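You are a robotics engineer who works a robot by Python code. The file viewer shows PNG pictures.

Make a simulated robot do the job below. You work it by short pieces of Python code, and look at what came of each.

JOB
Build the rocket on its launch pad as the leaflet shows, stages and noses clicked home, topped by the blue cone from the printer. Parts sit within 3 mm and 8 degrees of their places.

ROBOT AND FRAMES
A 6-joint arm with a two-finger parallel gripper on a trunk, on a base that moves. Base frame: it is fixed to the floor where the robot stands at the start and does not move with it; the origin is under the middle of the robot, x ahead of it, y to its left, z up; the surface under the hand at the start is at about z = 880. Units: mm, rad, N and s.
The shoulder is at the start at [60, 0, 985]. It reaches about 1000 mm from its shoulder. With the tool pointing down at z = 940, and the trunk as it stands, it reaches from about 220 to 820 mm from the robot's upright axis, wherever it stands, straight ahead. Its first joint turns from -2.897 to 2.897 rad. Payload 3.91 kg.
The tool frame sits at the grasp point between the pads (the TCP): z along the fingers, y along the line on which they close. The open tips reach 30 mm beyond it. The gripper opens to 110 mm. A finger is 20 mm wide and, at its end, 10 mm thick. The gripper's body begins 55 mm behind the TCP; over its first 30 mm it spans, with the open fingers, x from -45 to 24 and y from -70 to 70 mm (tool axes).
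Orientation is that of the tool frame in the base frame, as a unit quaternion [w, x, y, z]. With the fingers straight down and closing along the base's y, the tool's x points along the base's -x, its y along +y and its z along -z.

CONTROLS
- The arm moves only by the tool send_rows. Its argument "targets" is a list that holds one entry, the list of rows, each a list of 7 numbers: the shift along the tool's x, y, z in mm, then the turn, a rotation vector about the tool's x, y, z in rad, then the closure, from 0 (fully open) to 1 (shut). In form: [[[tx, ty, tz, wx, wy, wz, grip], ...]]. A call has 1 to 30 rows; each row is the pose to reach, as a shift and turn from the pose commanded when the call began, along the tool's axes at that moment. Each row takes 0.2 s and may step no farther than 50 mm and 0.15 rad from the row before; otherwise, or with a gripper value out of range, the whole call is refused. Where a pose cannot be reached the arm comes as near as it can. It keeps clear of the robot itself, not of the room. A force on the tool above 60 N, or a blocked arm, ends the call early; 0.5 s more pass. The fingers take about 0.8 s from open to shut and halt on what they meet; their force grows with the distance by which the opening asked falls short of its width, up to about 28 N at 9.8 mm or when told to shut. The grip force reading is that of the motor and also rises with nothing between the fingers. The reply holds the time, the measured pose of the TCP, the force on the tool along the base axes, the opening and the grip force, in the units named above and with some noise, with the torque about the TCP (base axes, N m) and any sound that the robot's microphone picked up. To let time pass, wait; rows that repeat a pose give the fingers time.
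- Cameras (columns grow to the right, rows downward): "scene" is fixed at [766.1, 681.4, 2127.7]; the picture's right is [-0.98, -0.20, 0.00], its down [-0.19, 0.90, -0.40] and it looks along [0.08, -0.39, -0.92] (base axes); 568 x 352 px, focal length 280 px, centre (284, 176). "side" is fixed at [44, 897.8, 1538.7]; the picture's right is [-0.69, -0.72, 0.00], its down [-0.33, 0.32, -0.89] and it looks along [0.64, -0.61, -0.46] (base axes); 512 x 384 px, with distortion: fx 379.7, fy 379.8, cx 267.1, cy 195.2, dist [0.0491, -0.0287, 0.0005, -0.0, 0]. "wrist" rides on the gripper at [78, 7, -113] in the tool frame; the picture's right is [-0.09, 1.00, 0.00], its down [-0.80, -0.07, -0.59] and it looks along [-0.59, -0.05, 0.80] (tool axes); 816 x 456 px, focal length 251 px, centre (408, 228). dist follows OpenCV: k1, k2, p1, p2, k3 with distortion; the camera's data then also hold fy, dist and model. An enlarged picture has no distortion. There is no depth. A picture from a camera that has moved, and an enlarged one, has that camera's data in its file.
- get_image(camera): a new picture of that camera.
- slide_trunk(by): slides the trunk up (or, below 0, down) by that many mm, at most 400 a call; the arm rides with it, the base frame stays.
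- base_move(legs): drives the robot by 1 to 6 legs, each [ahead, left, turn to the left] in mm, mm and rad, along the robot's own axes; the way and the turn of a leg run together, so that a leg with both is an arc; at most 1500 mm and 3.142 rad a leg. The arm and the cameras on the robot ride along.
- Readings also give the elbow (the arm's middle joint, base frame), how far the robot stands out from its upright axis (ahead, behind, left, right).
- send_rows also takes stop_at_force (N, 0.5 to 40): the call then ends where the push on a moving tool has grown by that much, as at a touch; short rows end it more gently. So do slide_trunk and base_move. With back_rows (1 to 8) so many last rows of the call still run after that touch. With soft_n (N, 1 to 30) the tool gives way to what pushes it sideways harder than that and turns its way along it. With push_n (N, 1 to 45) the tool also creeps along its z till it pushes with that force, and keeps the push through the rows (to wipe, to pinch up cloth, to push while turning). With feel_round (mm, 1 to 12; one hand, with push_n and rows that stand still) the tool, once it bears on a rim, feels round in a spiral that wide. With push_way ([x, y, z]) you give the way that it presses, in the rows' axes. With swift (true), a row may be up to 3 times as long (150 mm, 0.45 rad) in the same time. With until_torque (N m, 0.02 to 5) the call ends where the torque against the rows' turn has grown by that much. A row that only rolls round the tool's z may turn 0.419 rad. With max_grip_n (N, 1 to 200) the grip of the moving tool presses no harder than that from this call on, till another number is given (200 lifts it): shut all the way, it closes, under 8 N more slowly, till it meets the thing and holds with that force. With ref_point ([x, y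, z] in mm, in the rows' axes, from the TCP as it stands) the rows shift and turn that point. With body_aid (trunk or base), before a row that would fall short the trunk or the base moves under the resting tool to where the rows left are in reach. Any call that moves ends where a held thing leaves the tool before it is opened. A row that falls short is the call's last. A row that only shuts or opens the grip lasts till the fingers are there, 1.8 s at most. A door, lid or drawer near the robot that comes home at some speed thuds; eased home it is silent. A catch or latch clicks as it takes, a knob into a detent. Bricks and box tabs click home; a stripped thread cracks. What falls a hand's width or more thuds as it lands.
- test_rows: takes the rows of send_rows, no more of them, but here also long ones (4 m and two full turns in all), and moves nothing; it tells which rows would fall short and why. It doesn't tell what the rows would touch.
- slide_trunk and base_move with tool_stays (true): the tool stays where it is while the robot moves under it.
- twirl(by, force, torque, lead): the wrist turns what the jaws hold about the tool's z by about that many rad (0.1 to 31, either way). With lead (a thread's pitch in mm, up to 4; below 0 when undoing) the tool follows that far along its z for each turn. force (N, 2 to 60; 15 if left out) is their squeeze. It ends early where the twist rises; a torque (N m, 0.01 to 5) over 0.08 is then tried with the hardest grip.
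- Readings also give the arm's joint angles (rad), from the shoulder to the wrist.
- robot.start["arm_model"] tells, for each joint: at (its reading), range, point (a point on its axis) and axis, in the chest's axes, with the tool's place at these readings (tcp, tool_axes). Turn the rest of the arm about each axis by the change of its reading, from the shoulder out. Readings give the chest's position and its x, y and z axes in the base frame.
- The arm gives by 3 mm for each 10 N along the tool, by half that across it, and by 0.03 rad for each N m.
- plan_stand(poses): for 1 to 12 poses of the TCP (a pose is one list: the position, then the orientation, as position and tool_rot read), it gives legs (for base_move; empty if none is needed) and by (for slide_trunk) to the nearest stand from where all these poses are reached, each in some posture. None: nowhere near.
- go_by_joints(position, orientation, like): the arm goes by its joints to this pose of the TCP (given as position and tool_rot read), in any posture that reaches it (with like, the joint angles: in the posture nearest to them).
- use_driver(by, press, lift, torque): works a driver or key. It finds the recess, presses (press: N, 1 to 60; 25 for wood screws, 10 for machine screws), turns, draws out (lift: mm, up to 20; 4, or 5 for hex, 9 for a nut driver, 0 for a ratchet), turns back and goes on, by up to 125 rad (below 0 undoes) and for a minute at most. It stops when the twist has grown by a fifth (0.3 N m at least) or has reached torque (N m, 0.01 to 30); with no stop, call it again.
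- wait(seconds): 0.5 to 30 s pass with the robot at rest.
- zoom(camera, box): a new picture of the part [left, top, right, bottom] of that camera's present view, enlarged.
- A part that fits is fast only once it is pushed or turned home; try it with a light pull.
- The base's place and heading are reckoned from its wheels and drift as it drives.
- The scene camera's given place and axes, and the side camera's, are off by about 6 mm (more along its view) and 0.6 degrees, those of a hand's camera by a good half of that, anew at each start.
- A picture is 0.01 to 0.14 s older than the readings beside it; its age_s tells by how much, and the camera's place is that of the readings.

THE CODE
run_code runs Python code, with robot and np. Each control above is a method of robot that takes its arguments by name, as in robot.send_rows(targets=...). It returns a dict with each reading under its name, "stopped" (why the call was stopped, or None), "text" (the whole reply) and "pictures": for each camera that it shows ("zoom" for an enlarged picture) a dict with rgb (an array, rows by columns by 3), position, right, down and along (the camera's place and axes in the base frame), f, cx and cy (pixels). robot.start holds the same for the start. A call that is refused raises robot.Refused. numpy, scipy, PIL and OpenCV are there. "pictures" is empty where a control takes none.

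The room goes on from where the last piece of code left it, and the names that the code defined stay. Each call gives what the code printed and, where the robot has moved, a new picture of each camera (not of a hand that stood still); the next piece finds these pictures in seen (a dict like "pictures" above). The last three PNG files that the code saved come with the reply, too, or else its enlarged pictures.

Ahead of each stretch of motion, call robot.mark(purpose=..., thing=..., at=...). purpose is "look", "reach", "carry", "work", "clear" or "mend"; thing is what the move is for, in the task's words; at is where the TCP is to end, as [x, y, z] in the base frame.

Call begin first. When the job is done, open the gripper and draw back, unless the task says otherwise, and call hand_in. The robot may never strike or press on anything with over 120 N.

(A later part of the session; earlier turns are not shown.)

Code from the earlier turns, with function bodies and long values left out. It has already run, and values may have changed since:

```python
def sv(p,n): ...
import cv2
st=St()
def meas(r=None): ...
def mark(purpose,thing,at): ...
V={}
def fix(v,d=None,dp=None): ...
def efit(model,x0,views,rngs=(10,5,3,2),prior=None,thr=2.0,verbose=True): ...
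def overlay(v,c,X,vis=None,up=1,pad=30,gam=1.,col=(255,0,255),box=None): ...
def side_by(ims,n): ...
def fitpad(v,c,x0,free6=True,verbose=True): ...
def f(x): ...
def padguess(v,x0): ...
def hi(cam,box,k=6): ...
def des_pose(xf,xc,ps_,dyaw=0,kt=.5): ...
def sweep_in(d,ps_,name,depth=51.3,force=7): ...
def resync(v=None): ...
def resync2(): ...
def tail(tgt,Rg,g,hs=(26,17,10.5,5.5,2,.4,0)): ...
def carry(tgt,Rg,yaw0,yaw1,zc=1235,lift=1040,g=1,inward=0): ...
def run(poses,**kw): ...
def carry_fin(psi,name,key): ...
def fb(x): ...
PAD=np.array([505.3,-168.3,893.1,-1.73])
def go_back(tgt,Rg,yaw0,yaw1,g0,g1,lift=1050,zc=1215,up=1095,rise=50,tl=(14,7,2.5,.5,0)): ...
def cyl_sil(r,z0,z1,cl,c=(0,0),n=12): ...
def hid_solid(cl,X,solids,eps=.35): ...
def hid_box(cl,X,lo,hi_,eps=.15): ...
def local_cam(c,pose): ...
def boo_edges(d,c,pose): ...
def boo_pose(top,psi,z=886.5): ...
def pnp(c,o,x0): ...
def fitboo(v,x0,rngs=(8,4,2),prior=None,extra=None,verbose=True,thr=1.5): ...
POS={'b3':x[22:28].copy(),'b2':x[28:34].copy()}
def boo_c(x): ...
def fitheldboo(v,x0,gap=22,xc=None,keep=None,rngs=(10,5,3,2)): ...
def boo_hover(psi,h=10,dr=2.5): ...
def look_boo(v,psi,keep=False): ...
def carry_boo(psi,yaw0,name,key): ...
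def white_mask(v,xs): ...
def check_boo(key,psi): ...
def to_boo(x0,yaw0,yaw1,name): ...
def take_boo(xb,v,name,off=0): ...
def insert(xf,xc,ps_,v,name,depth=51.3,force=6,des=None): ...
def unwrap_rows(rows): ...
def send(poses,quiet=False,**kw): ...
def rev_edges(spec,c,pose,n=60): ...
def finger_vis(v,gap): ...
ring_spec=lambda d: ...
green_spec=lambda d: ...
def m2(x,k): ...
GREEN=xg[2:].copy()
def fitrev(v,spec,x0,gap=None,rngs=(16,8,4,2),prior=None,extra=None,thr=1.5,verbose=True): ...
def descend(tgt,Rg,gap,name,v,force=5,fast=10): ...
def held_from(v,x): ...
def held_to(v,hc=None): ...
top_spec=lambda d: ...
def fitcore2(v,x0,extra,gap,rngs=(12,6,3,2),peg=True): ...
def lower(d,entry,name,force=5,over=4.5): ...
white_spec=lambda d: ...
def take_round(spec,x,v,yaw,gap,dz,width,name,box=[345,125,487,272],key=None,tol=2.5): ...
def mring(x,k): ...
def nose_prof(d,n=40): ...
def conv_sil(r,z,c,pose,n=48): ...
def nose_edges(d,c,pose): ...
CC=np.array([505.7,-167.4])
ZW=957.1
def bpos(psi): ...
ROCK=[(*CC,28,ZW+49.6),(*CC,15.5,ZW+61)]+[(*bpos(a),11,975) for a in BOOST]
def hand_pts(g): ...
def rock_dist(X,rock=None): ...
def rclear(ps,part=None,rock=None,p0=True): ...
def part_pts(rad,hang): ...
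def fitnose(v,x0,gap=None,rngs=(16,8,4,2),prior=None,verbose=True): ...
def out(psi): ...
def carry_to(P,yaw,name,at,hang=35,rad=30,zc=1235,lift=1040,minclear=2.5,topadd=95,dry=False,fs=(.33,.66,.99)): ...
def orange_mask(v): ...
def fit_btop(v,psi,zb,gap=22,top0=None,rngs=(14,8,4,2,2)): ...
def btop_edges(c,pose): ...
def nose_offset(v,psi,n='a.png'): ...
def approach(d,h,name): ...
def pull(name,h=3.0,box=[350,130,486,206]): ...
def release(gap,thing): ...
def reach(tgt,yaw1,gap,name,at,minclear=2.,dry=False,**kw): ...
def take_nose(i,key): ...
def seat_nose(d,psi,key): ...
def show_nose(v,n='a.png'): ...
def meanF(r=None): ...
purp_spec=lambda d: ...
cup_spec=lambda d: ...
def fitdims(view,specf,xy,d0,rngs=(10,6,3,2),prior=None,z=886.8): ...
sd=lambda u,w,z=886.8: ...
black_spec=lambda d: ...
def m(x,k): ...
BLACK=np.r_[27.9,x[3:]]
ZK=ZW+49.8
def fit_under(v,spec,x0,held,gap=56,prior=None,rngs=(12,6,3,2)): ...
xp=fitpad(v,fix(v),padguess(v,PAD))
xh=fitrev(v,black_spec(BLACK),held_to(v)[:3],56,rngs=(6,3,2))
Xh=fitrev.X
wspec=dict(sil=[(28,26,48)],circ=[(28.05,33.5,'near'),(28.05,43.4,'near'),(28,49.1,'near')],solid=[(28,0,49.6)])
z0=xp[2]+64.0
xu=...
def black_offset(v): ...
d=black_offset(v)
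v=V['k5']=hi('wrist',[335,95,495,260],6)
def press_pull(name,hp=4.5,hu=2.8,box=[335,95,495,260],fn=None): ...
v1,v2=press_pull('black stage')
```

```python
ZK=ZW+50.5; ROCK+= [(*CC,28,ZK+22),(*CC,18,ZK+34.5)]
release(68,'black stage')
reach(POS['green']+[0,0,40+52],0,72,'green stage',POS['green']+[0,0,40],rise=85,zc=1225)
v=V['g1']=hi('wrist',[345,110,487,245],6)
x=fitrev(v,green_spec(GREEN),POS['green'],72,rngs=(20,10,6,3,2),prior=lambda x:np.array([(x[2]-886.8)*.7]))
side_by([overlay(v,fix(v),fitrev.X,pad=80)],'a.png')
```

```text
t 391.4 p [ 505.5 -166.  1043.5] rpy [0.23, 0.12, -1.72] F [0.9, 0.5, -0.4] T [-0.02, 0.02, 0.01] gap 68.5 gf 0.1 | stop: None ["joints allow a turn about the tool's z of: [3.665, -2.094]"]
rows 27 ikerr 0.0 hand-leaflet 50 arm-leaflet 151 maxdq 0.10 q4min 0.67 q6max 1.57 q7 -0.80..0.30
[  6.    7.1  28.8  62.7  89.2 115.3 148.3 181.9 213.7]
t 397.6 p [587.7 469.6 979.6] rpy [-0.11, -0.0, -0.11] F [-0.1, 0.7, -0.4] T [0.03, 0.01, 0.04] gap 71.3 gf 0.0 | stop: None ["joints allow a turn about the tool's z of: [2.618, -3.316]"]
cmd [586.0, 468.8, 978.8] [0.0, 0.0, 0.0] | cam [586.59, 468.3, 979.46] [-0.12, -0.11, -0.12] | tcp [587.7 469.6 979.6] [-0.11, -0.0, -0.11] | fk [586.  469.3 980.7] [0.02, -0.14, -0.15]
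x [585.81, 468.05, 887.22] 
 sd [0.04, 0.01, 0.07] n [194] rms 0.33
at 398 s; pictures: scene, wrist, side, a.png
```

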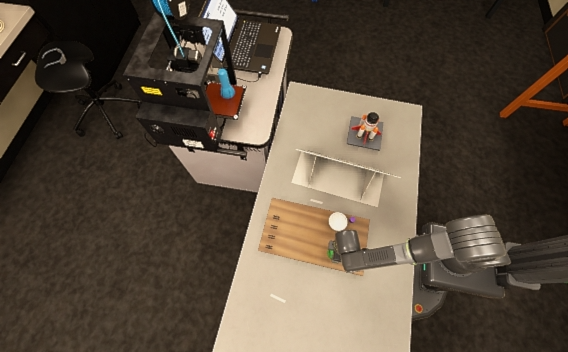

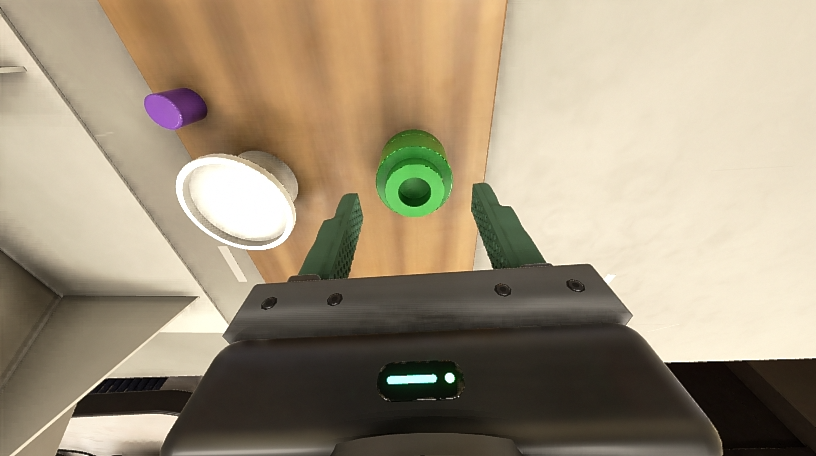

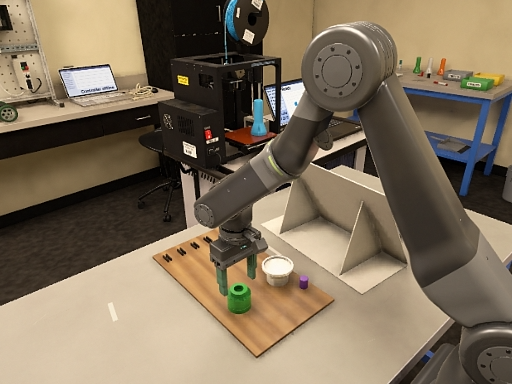

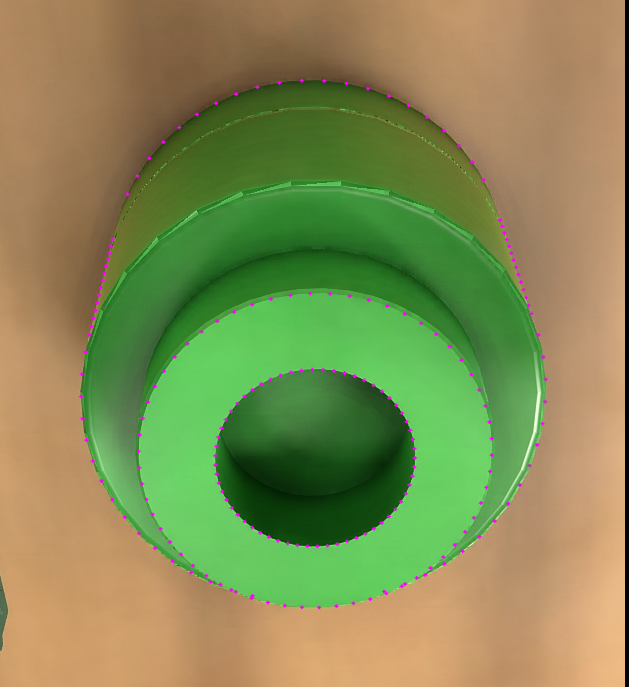

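```python
V['g1s']=hi('wrist',[135,75,310,255],6)
w=take_round(green_spec(GREEN),x[:3],v,0,72,40,56,'green stage',key='g2')
sv(V['g1s'],'a.png')
```

```text
t 400.2 p [586.7 468.6 926.2] rpy [-0.11, 0.11, -0.11] F [-0.5, 0.2, -0.9] T [-0.03, -0.02, -0.02] gap 71.3 gf 0.1 | stop: None ["joints allow a turn about the tool's z of: [2.618, -3.316]"]
x [584.64, 467.85, 888.08] 
 sd [0.03, 0.01, 0.04] n [172] rms 0.35
in tool [0.38, 0.06, 39.89] lean [-0.05, -0.05]
t 401.4 p [587.4 468.5 927.7] rpy [-0.11, 0.11, -0.11] F [-0.3, -0.6, 2.0] T [0.02, -0.03, 0.0] gap 55.0 gf 28.0 | stop: None ['mean force: [0.13, 0.11, 0.39]', "joints allow a turn about the tool's z of: [2.618, -3.316]"]
x [586.35, 466.85, 886.92] 
 sd [0.03, 0.01, 0.04] n [170] rms 0.38
in tool [0.67, 0.23, 40.32] lean [-0.01, -0.2]
at 401 s; pictures: scene, wrist, side, b.png, a.png
```

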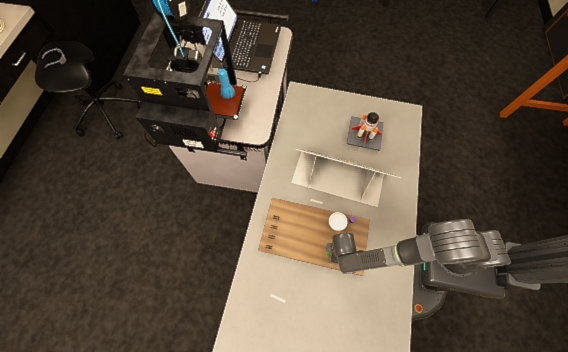

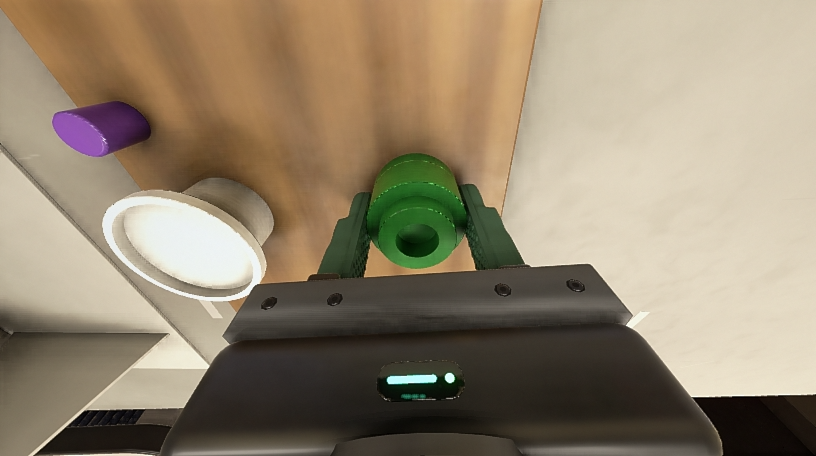

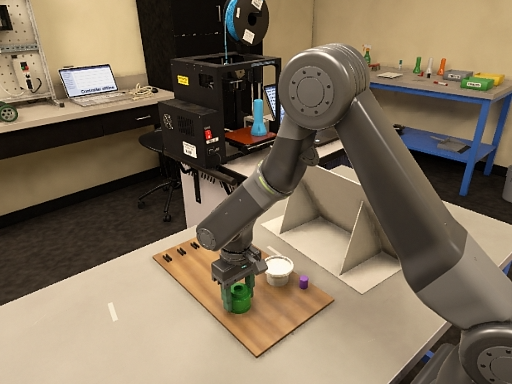

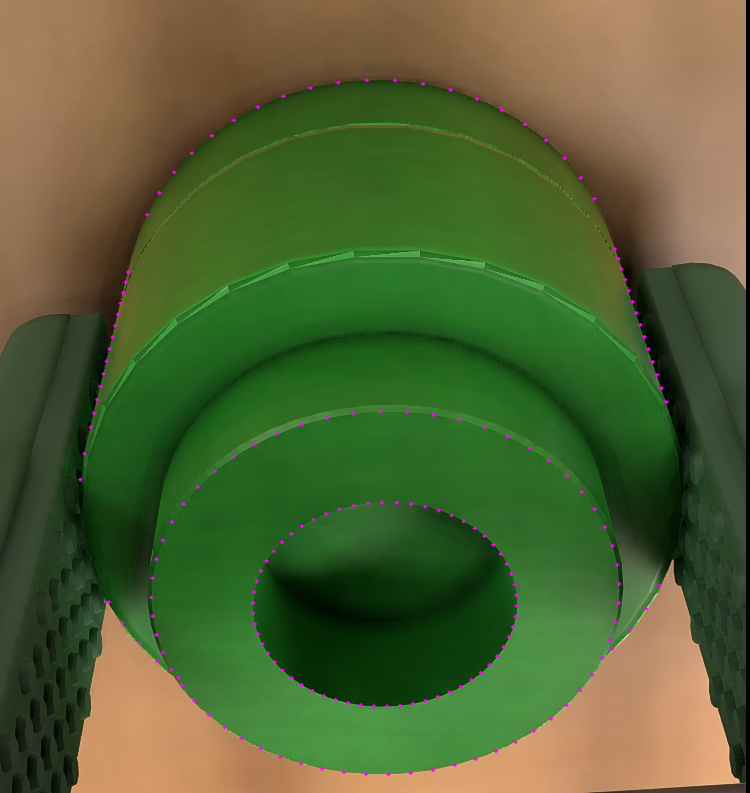

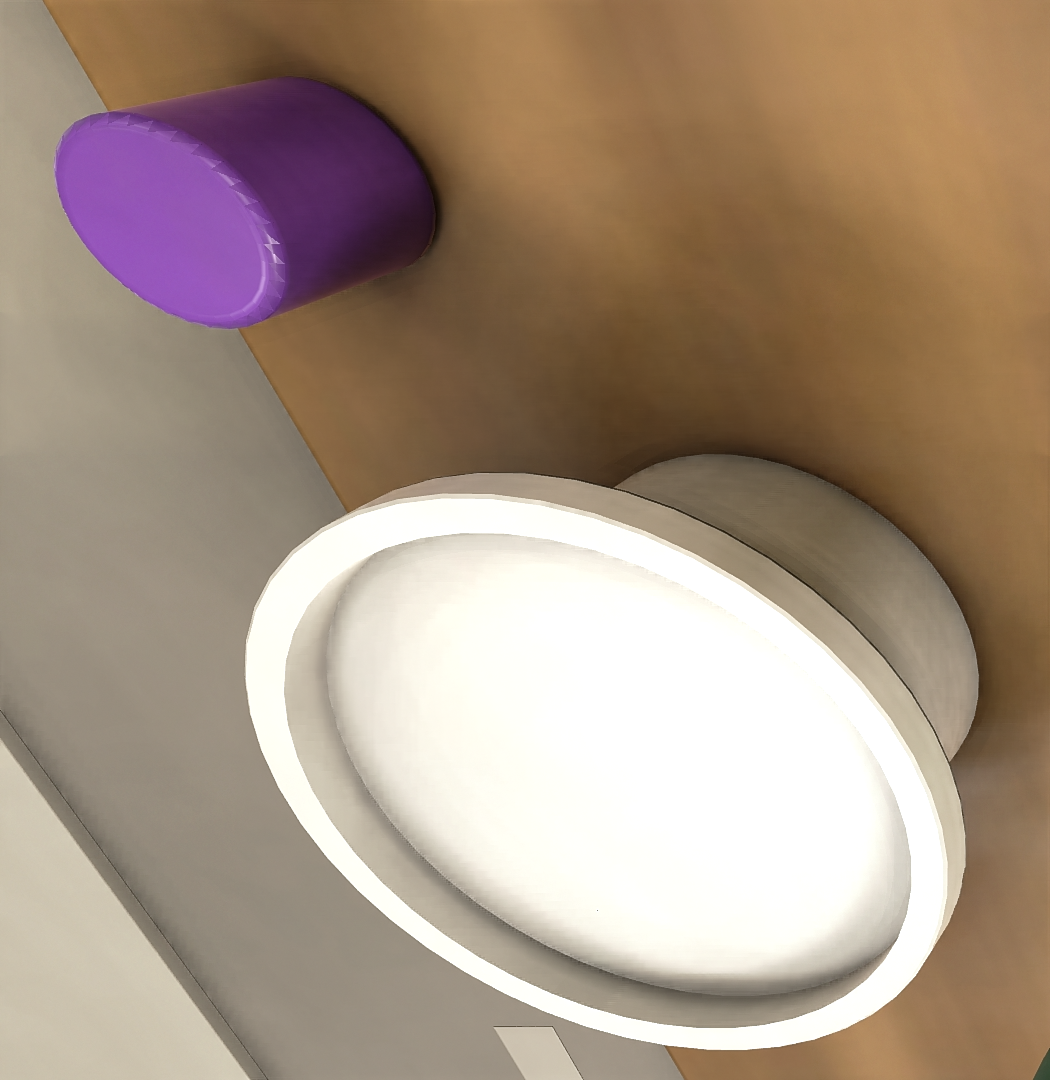

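```python
V['g2s']=hi('wrist',[45,90,285,310],6)
ZG=ZK+22
carry_to(np.r_[CC,ZG+27],-1.7,'green stage',np.r_[CC,ZG+40],hang=41,rad=28,zc=1235,topadd=100)
def stack_spec(upto):
    s=dict(sil=[(28,26,48),(27.9,52,70)],circ=[(28.05,33.5,'near'),(28.05,43.4,'near'),(27.9,50.3,'near'),(27.9,71.4,'near')],solid=[(28,0,72)])
    return s
def green_offset(v):
    xp=fitpad(v,fix(v),padguess(v,PAD))
    xh=fitrev(v,green_spec(GREEN),held_to(v)[:3],56,rngs=(4,3,2),verbose=False); held_from(v,xh); Xh=fitrev.X
    z0=xp[2]+64.3
    xu=fit_under(v,stack_spec(1),np.r_[xp[:2]+[0,.3],z0],[(xh[0],xh[1],28.6,xh[2],xh[2]+40)],prior=lambda x:np.array([(x[2]-z0)*2]),rngs=(8,4,2))
    side_by([overlay(v,fix(v),np.vstack([Xh,fitrev.X]),pad=100)],'a.png'); d=xh-xu-[0,0,72.2]; print('offset',np.round(d,2).tolist()); return d
v=V['g3']=hi('wrist',[335,85,495,275],6); d=green_offset(v)
```

```text
rows 29 ikerr 0.0 hand-leaflet 49 arm-leaflet 160 maxdq 0.13 q4min 0.54 q6max 1.66 q7 -0.80..0.29
[ 506.4 -167.7 1096.9] [158.2 134.2 120.8  94.   62.5  51.5  40.5  31.5  25.   20.   16.5  14.9
  14.5]
t 408.0 p [ 504.1 -166.7 1097.3] rpy [-0.23, -0.0, -1.38] F [0.2, 0.1, -1.1] T [-0.04, 0.02, 0.03] gap 55.0 gf 28.0 | stop: None ["joints allow a turn about the tool's z of: [3.665, -2.094]"]
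cmd [506.36, -167.65, 1096.92] [0.0, 0.0, -1.7] | cam [504.41, -166.85, 1097.54] [-0.2, -0.01, -1.44] | tcp [ 504.1 -166.7 1097.3] [-0.23, -0.0, -1.38] | fk [ 503.5 -166.1 1098.9] [-0.14, -0.01, -1.46]
pad [505.45, -167.95, 893.36, -1.74] sd [0.03, 0.01, 0.15, 0.02] n [ 7 19 25  6] rms 0.17
in tool [0.62, 0.24, 40.27] lean [-0.01, -0.2]
x [505.56, -167.7, 957.96] 
 sd [0.06, 0.02, 0.22] n [139] rms 0.44
offset [-1.76, 0.97, 27.1]
at 408 s; pictures: scene, wrist, side, a.png
```

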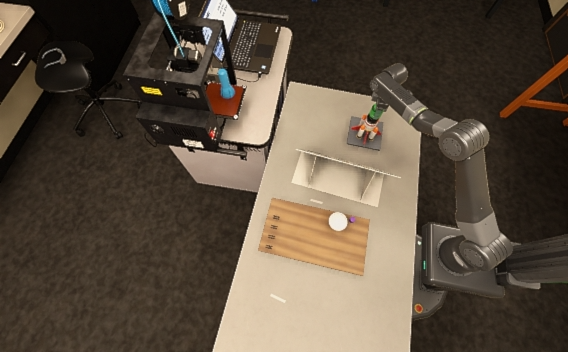

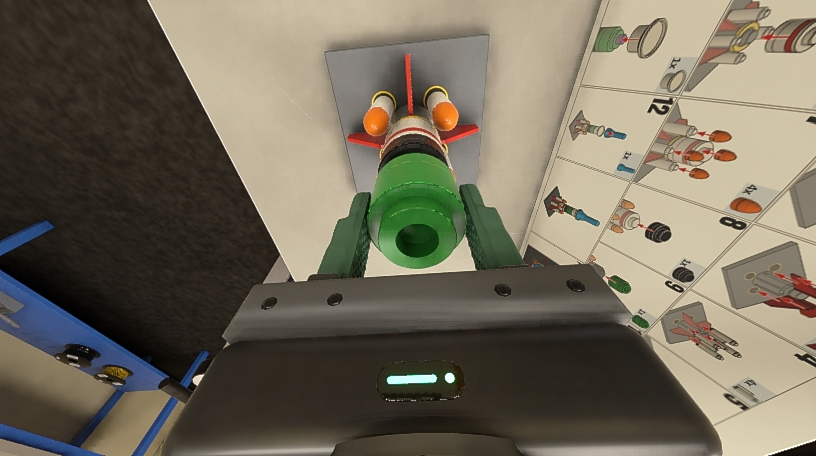

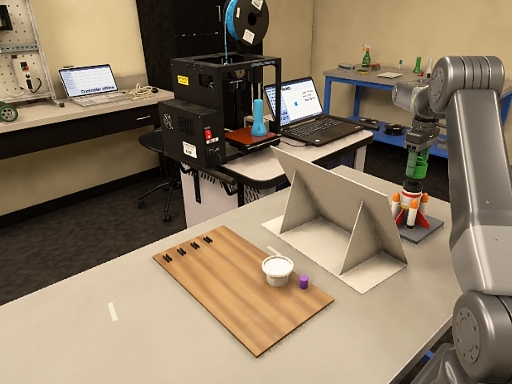

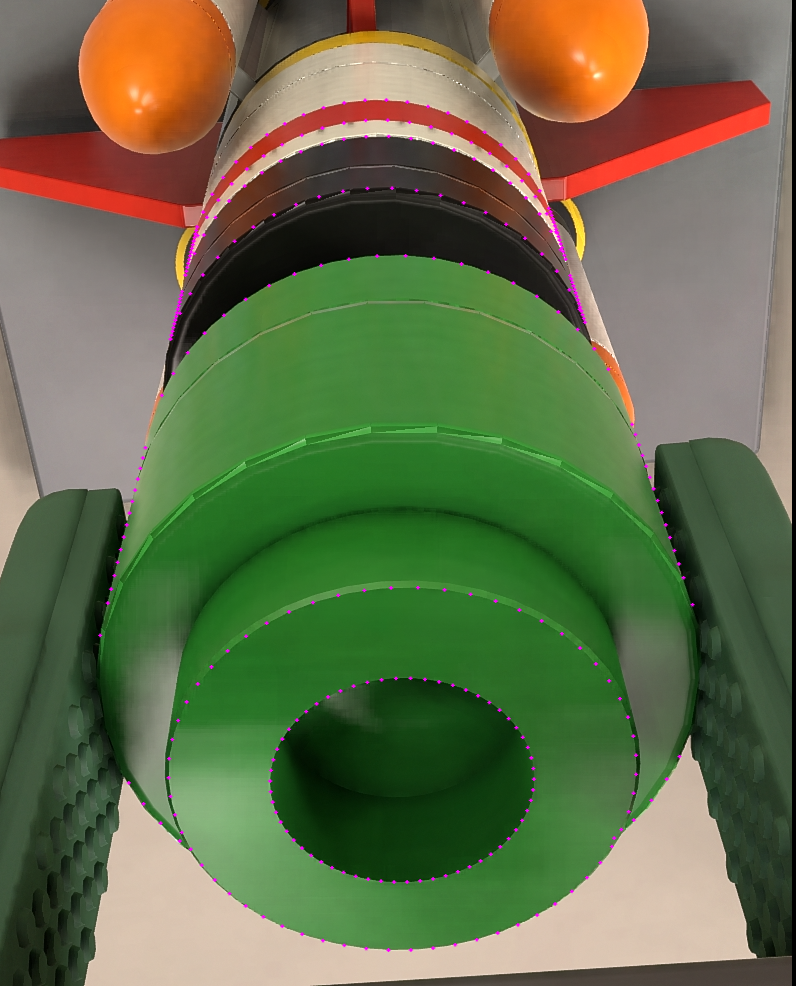

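```python
approach(d,17.5,'green stage')
v=V['g4']=hi('wrist',[335,85,495,275],6); d=green_offset(v)
assert np.hypot(*d[:2])<2
hrem=lower(d,12,'green stage',force=9,over=7); snap='snap' in st.last['text']
v=V['g5']=hi('wrist',[335,85,495,275],6); d2=green_offset(v)
```

```text
t 409.2 p [ 506.4 -167.4 1088. ] rpy [-0.23, -0.0, -1.38] F [0.2, -0.2, -0.6] T [0.0, 0.04, 0.0] gap 55.0 gf 28.0 | stop: None ["joints allow a turn about the tool's z of: [3.665, -2.094]"]
pad [505.06, -168.13, 893.31, -1.69] sd [0.03, 0.01, 0.15, 0.02] n [ 6 18 26  5] rms 0.2
in tool [0.6, 0.23, 40.25] lean [0.04, -0.18]
x [505.29, -167.98, 957.97] 
 sd [0.06, 0.02, 0.22] n [133] rms 0.44
offset [0.51, 0.67, 17.85]
t 412.6 p [ 506.6 -168.6 1070.3] rpy [0.11, 0.0, -1.49] F [-0.2, 1.1, 1.7] T [0.11, 0.01, 0.0] gap 55.0 gf 27.5 | stop: stopped in row 15: the force on the tool changed by as much as was asked; the commanded pose now lies on the row's line, as far along as the tool got ["joints allow a turn about the tool's z of: [3.665, -2.094]", 'heard: snap', "stopped in row 15: the force on the tool changed by as much as was asked; the commanded pose now lies on the row's line, as far along as the tool got"]
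went down 17.7 of 17.9
pad [505.54, -168.87, 893.35, -1.68] sd [0.02, 0.01, 0.13, 0.02] n [ 6 21 25  5] rms 0.19
in tool [0.64, 0.11, 40.32] lean [-0.08, -0.03]
x [505.58, -169.22, 958.24] 
 sd [0.06, 0.02, 0.22] n [101] rms 0.44
offset [-0.01, -0.19, 0.35]
at 413 s; pictures: scene, wrist, side, a.png
```

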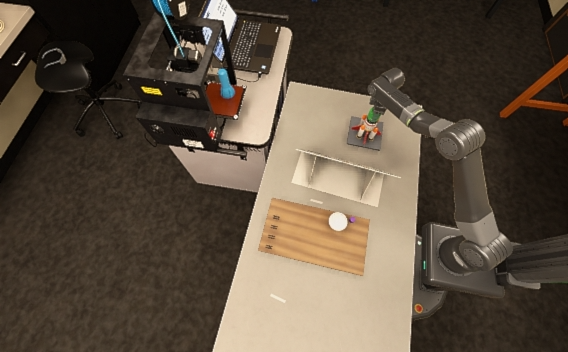

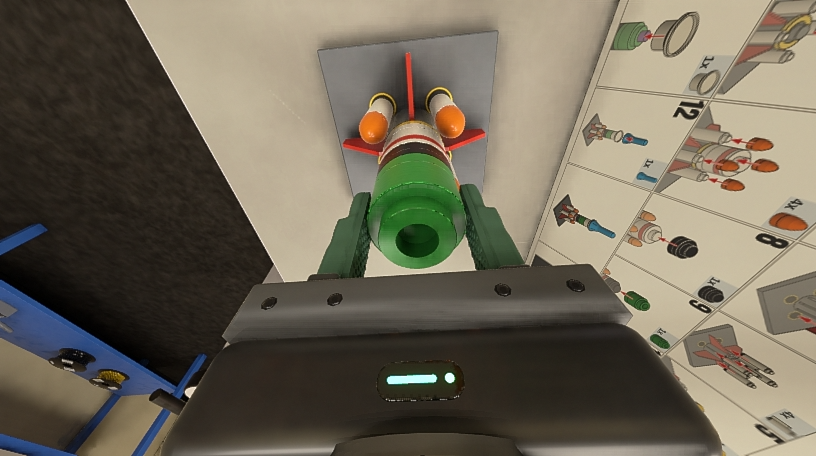

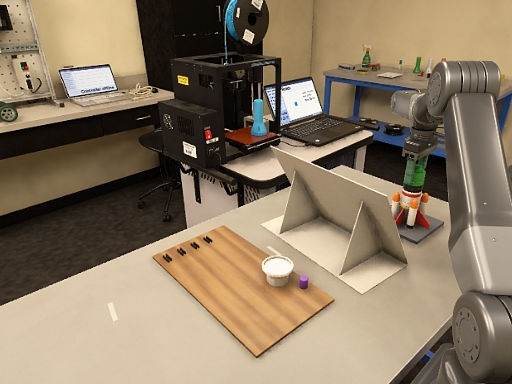

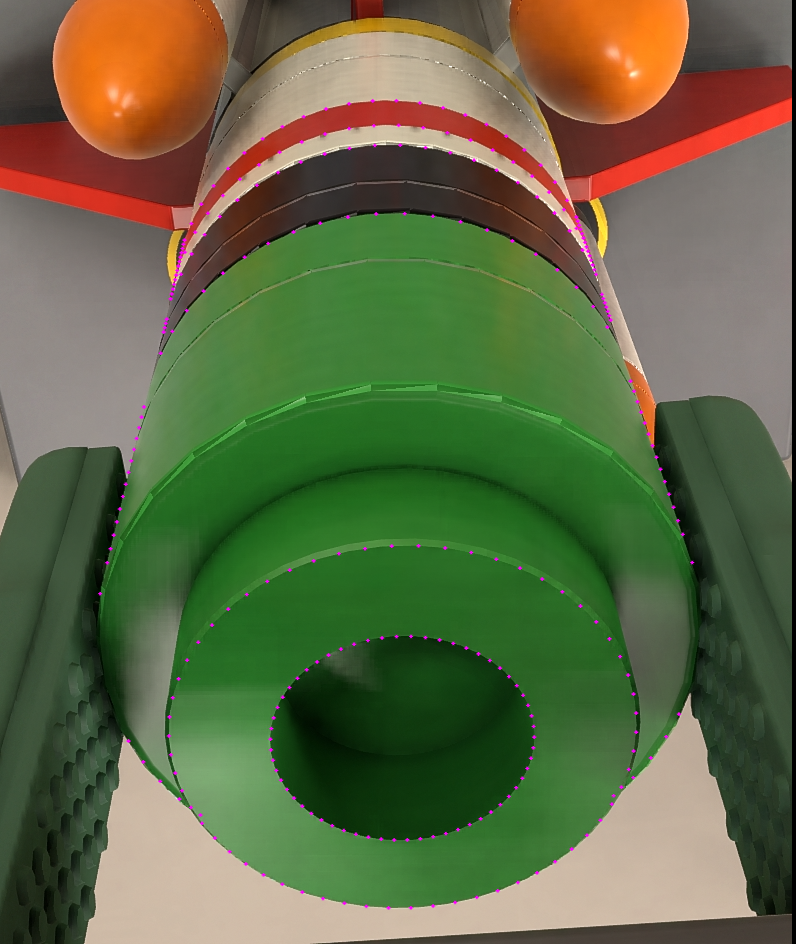

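```python
pull('green stage',3.0); print(meanF())
v2=hi('wrist',[335,85,495,275],6); green_offset(v2)
side_by([cv2.resize(w['rgb'][170:470,330:630],None,fx=2,fy=2,interpolation=cv2.INTER_CUBIC) for w in (V['g5'],v2)],'a.png')
# hole depth
vv=V['g1']; c=fix(vv); xg=fitrev(vv,green_spec(GREEN),POS['green'],72,rngs=(10,4,2),verbose=False)
def m(x,k):
    X,T,vis=rev_edges(dict(circ=[(11.4,x[0],51.6)],solid=[]),c,[*xg,0]); return c,X,T,vis
print('floor',efit(m,[36.],[vv],rngs=(30,15,6,3),thr=.5))
# purple and cup in two wrist views
vs2=[V['g1s'],V['g2s']]; cs2=[fix(a) for a in vs2]
purp_spec=lambda d:dict(sil=[(d[0],2.5,d[1]-2)],circ=[(d[0],d[1],'far'),(d[0],d[2],'near')],solid=[(d[0],0,d[1]+.5)])
def m(x,k):
    X,T,vis=rev_edges(purp_spec([x[4],x[5],.8]),cs2[k],[x[2*k],x[2*k+1],[887.22,886.92][k],0]); return cs2[k],X,T,vis
xq=efit(m,np.r_[POS['purple'][:2],POS['purple'][:2],11,27],vs2,rngs=(25,12,6,3,2),thr=1.5); oq=[m(xq,k) for k in range(2)]
def m(x,k):
    X,T,vis=rev_edges(cup_spec(np.r_[28,x[4:]]),cs2[k],[x[2*k],x[2*k+1],[887.22,886.92][k],0]); return cs2[k],X,T,vis
xc=efit(m,np.r_[POS['cup'][:2],POS['cup'][:2],40,35.5,46.3,40,40],vs2,rngs=(20,12,6,3,2),thr=1.); oc=[m(xc,k) for k in range(2)]
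side_by([overlay(vs2[1],cs2[1],np.vstack([oq[1][1][oq[1][3]],oc[1][1][oc[1][3]]]))],'b.png')
```

```text
t 413.5 p [ 505.4 -167.7 1070.3] rpy [0.12, -0.11, -1.49] F [0.6, 0.0, -4.6] T [0.08, -0.09, -0.02] gap 55.0 gf 27.6 | stop: None ['mean force: [0.7, 0.81, -3.61]', "joints allow a turn about the tool's z of: [3.665, -2.094]"]
[ 0.7  0.8 -3.6]
pad [506.85, -168.14, 892.73, -1.67] sd [0.02, 0.01, 0.13, 0.02] n [ 6 21 24  5] rms 0.26
in tool [0.74, 0.18, 40.34] lean [-0.22, -0.12]
x [506.08, -168.59, 957.7] 
 sd [0.06, 0.02, 0.23] n [97] rms 0.47
offset [-0.33, -0.08, 0.87]
x [39.48] 
 sd [0.07] n [19] rms 0.14
floor [39.5]
x [524.7, 308.95, 525.03, 307.82, 10.89, 27.49] 
 sd [0.02, 0.04, 0.01, 0.04, 0.01, 0.05] n [66, 54] rms 0.41
x [590.44, 335.69, 590.79, 334.37, 39.81, 35.65, 46.54, 39.75, 39.59] 
 sd [0.02, 0.02, 0.02, 0.03, 0.03, 0.01, 0.03, 0.05, 0.03] n [174, 174] rms 0.46
at 414 s; pictures: scene, wrist, side, a.png, b.png
```

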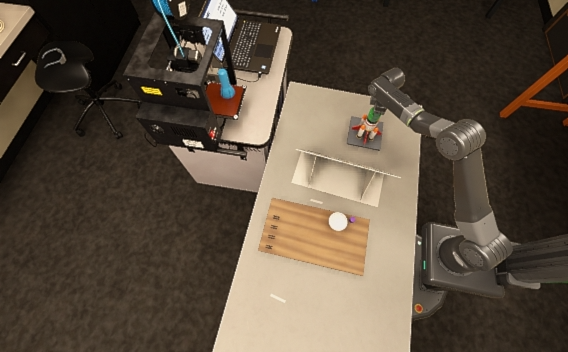

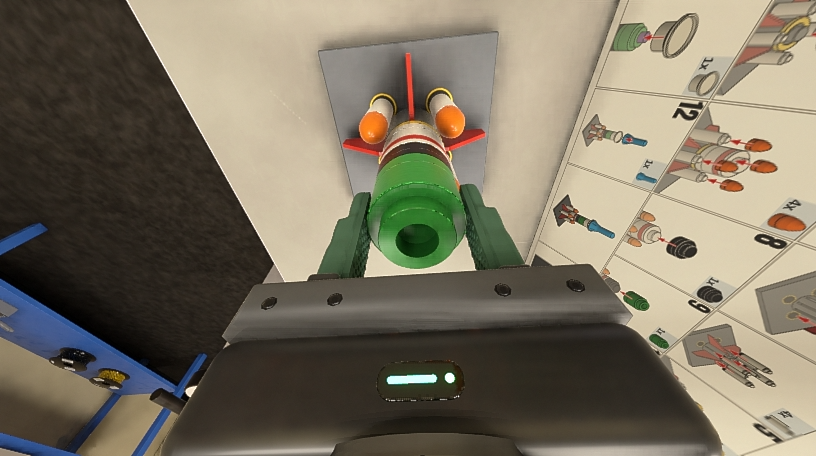

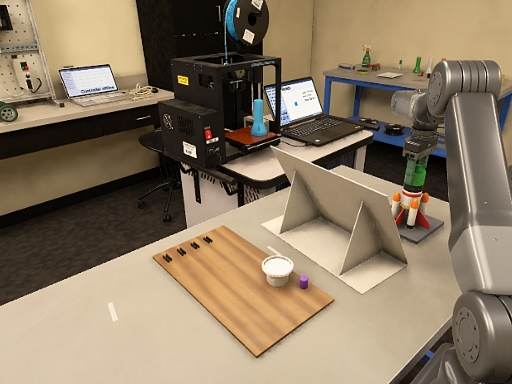

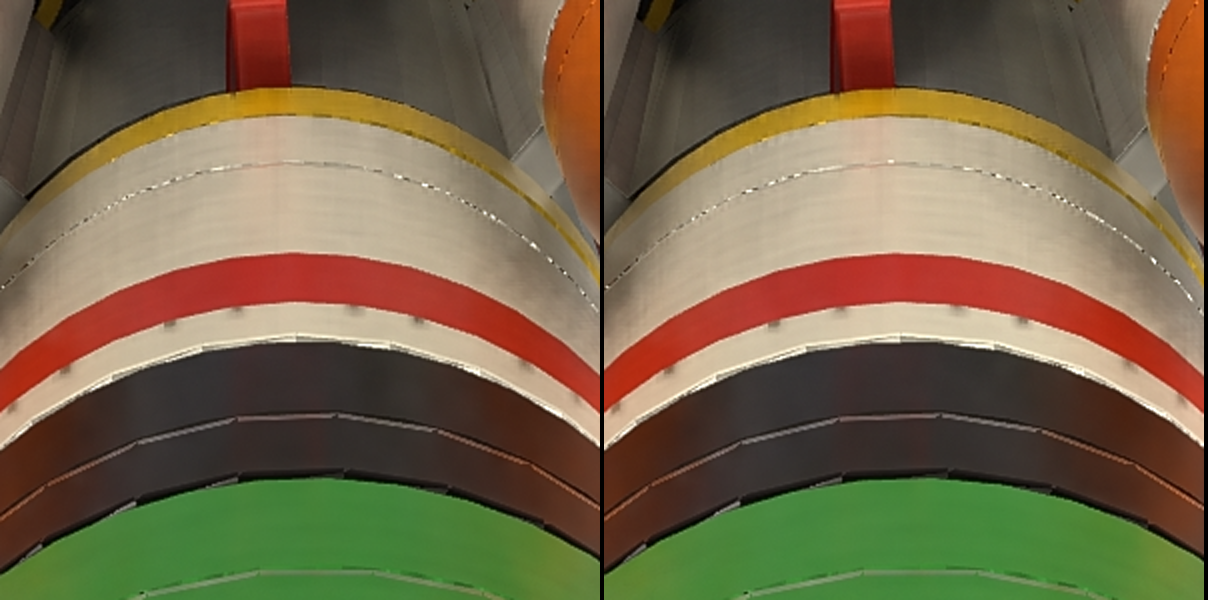

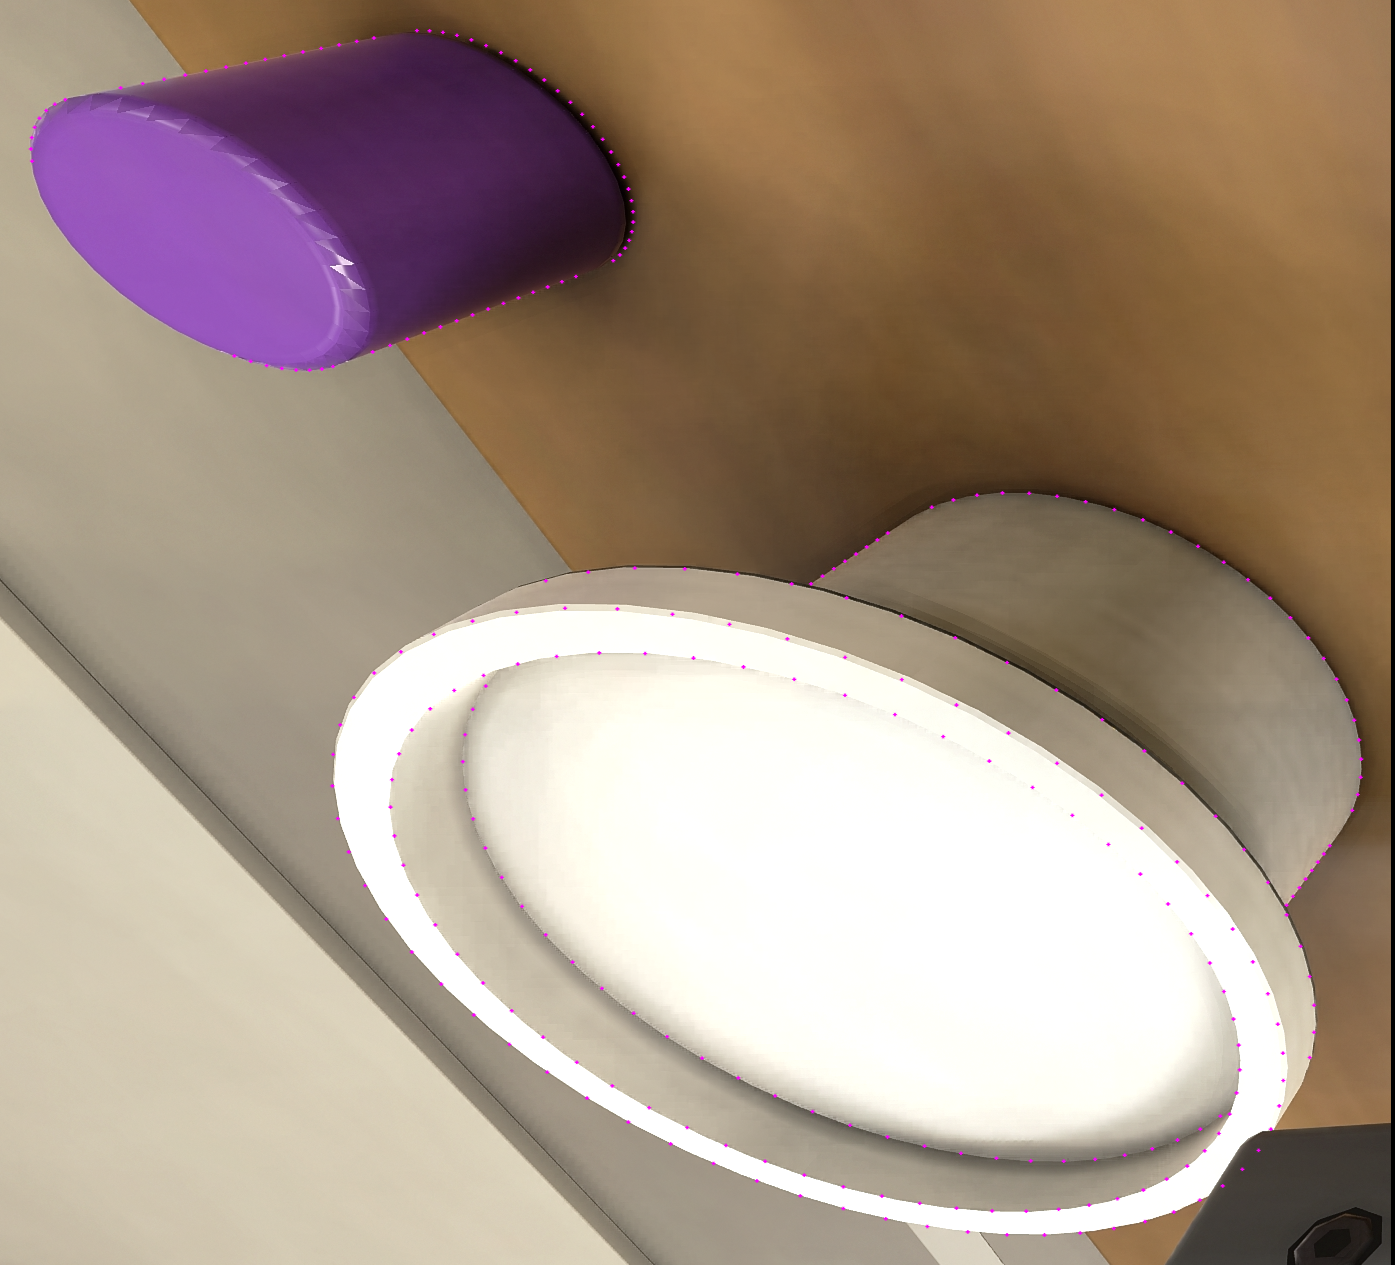

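```python
CC=np.array([505.6,-168.0]); ZG=1030.0
ROCK+=[(*CC,28,ZG+40),(*CC,20.6,ZG+52)]
CUP=np.r_[28,xc[4:]]; PURP=np.array([10.9,27.3,1.2]); POS['purple']=np.array([524.8,308.6,886.8]); POS['cup']=np.array([590.6,335.4,886.8])
release(68,'green stage')
reach(POS['purple']+[0,0,44+42],8,38,'purple cylinder',POS['purple']+[0,0,44],rise=85,zc=1230)
v=V['q1']=hi('wrist',[350,130,486,206],6)
x=fitrev(v,purp_spec(PURP),POS['purple'],38,rngs=(20,10,6,3,2),prior=lambda x:np.array([(x[2]-886.8)*.7]))
side_by([overlay(v,fix(v),fitrev.X,pad=80,up=2)],'a.png')
```

```text
t 414.4 p [ 505.  -167.4 1070.3] rpy [0.12, -0.11, -1.72] F [-0.4, 0.4, -0.3] T [0.0, 0.0, 0.01] gap 68.1 gf 0.0 | stop: None ["joints allow a turn about the tool's z of: [3.665, -2.094]"]
rows 25 ikerr 0.0 hand-leaflet 55 arm-leaflet 82 maxdq 0.13 q4min 0.61 q6max 1.59 q7 -0.80..-0.16
[  4.8   4.8  16.8  47.9  70.5  95.2 129.4 165.3 200.8]
t 420.6 p [524.4 309.5 974. ] rpy [-0.11, 0.12, 7.8] F [-0.2, 0.4, 0.2] T [-0.02, 0.04, 0.01] gap 38.0 gf 0.1 | stop: None ["joints allow a turn about the tool's z of: [3.142, -2.793]"]
cmd [524.8, 308.6, 972.8] [0.0, 0.0, 8.0] | cam [523.2, 308.98, 975.18] [-0.2, 0.11, 7.86] | tcp [524.4 309.5 974. ] [-0.11, 0.12, 7.8] | fk [523.5 310.4 974.7] [-0.11, 0.15, 7.88]
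x [525.25, 307.97, 887.63] 
 sd [0.1, 0.02, 0.22] n [85] rms 0.33
at 421 s; pictures: scene, wrist, side, a.png
```

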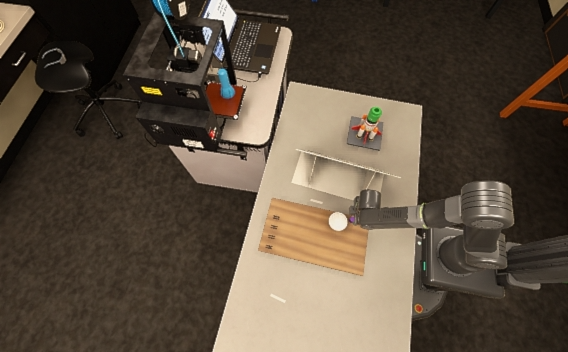

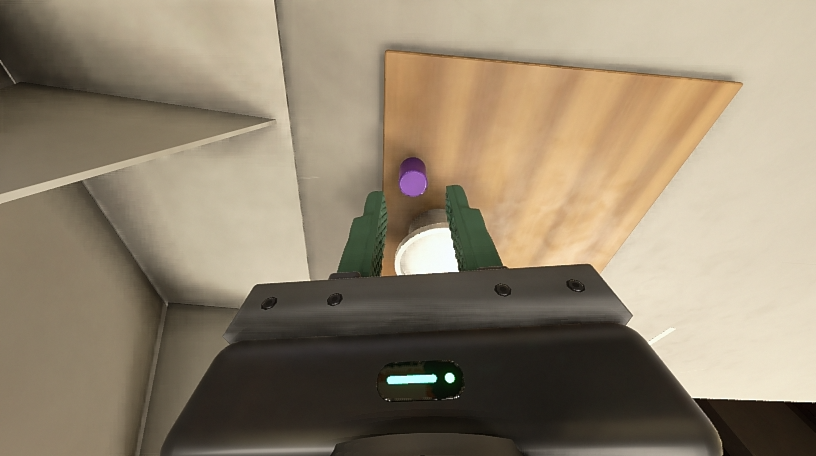

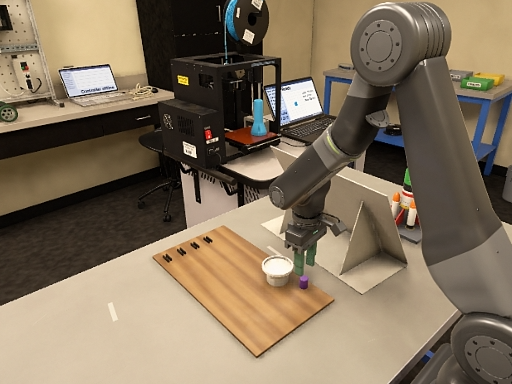

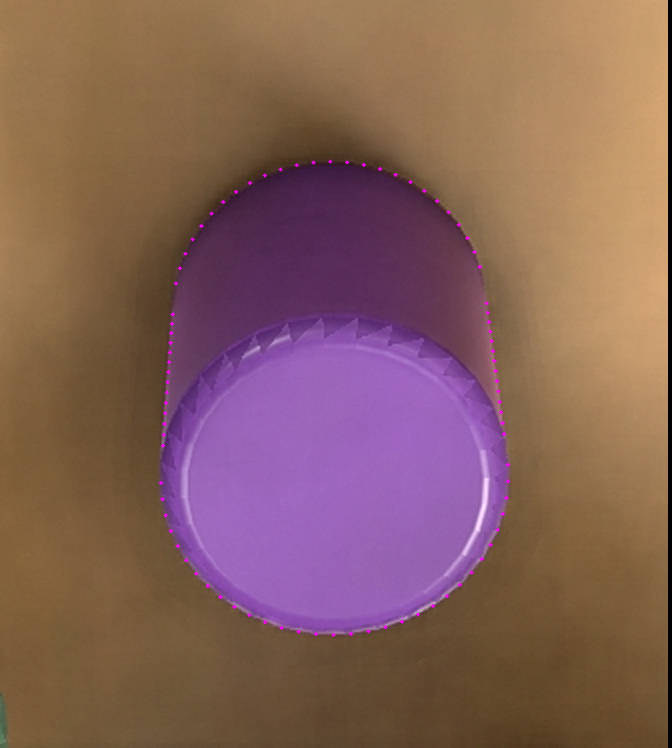

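```python
w=take_round(purp_spec(PURP),x[:3],v,8,38,45,22.5,'purple cylinder',box=[350,150,486,226],key='q2')
```

```text
t 422.9 p [525.1 307.4 930.9] rpy [-0.11, 0.12, 7.8] F [-0.5, -0.8, 0.4] T [-0.01, -0.05, -0.01] gap 38.0 gf 0.0 | stop: None ["joints allow a turn about the tool's z of: [3.142, -2.793]"]
x [523.8, 308.19, 885.73] 
 sd [0.09, 0.02, 0.16] n [67] rms 0.42
in tool [-0.1, 1.54, 43.97] lean [0.16, -0.25]
t 423.7 p [524.9 306.9 931.1] rpy [-0.02, -0.23, 7.68] F [-0.5, -0.1, -0.2] T [0.01, 0.02, -0.03] gap 20.3 gf 28.0 | stop: None ['mean force: [0.33, 0.18, 0.08]', "joints allow a turn about the tool's z of: [3.142, -2.793]"]
x [525.17, 306.68, 886.66] 
 sd [0.13, 0.03, 0.22] n [36] rms 0.39
in tool [-0.27, 0.11, 44.17] lean [-0.31, -0.07]
at 424 s; pictures: scene, wrist, side, b.png
```

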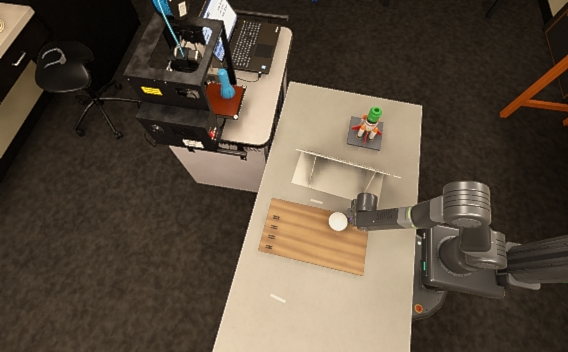

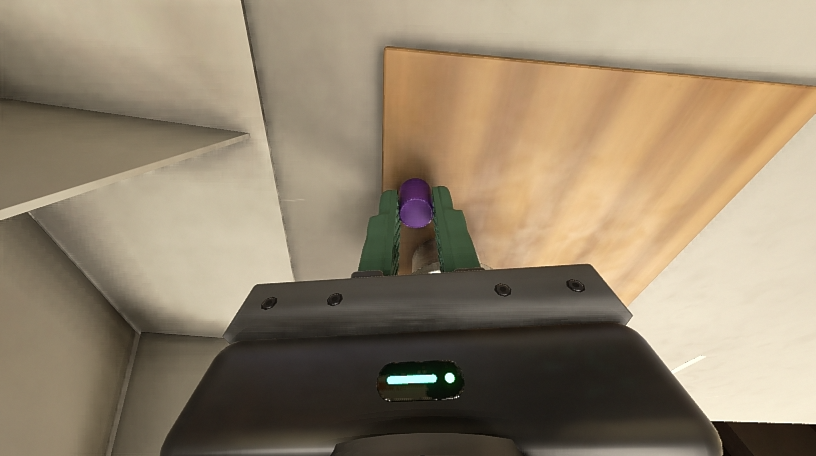

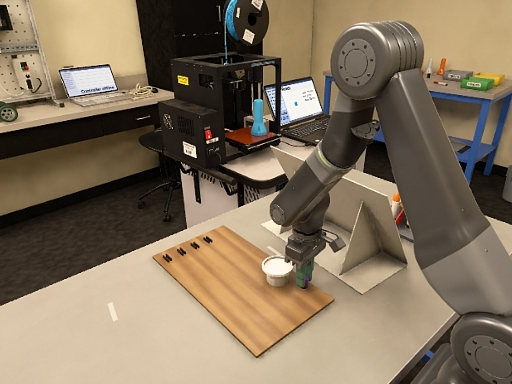

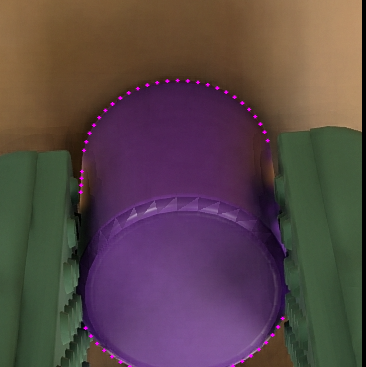

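```python
carry_to(np.r_[CC,ZG+51.6+18],-1.7,'purple cylinder',np.r_[CC,ZG+39.6+44],hang=45,rad=11,zc=1235,topadd=90,lift=1090)
def purple_offset(v):
    xp=fitpad(v,fix(v),padguess(v,PAD))
    xh=fitrev(v,purp_spec(PURP),held_to(v)[:3],22.5,rngs=(4,3,2)); held_from(v,xh); Xh=fitrev.X
    z0=xp[2]+137
    xu=fit_under(v,green_spec(GREEN),np.r_[xp[:2]+[0,.3],z0],[(xh[0],xh[1],11.5,xh[2],xh[2]+28)],gap=22,prior=lambda x:np.array([(x[2]-z0)*.5]),rngs=(14,8,4,2))
    side_by([overlay(v,fix(v),np.vstack([Xh,fitrev.X]),pad=40,up=2)],'a.png'); d=xh-xu-[0,0,39.6]; print('offset',np.round(d,2).tolist()); return d
v=V['q3']=hi('wrist',[345,75,487,240],6); d=purple_offset(v)
```

```text
rows 27 ikerr 0.0 hand-leaflet 46 arm-leaflet 76 maxdq 0.15 q4min 0.45 q6max 1.75 q7 -0.80..-0.17
[ 505.3 -168.1 1143.8] [150.2 124.1 109.3  93.1  65.4  54.6  43.6  34.6  28.1  23.1  19.6  18.
  17.6]
t 430.0 p [ 507.2 -165.8 1143.4] rpy [0.12, -0.11, -1.95] F [-0.1, -0.6, -0.3] T [0.02, -0.02, -0.01] gap 20.3 gf 27.9 | stop: None ["joints allow a turn about the tool's z of: [3.665, -2.094]"]
cmd [505.33, -168.1, 1143.77] [0.0, 0.0, -1.7] | cam [505.25, -167.79, 1142.73] [0.14, -0.11, -1.81] | tcp [ 507.2 -165.8 1143.4] [0.12, -0.11, -1.95] | fk [ 505.2 -166.3 1143.4] [0.22, -0.06, -1.87]
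pad [504.64, -168.74, 891.75, -1.7] sd [0.03, 0.02, 0.2, 0.02] n [ 8 24 24  5] rms 0.13
x [505.73, -167.6, 1098.31] 
 sd [0.1, 0.03, 0.17] n [49] rms 0.33
in tool [-0.39, 0.1, 44.42] lean [-0.11, 0.14]
x [504.48, -168.91, 1029.17] 
 sd [0.05, 0.02, 0.13] n [132] rms 0.29
offset [1.24, 1.3, 29.54]
at 430 s; pictures: scene, wrist, side, a.png
```

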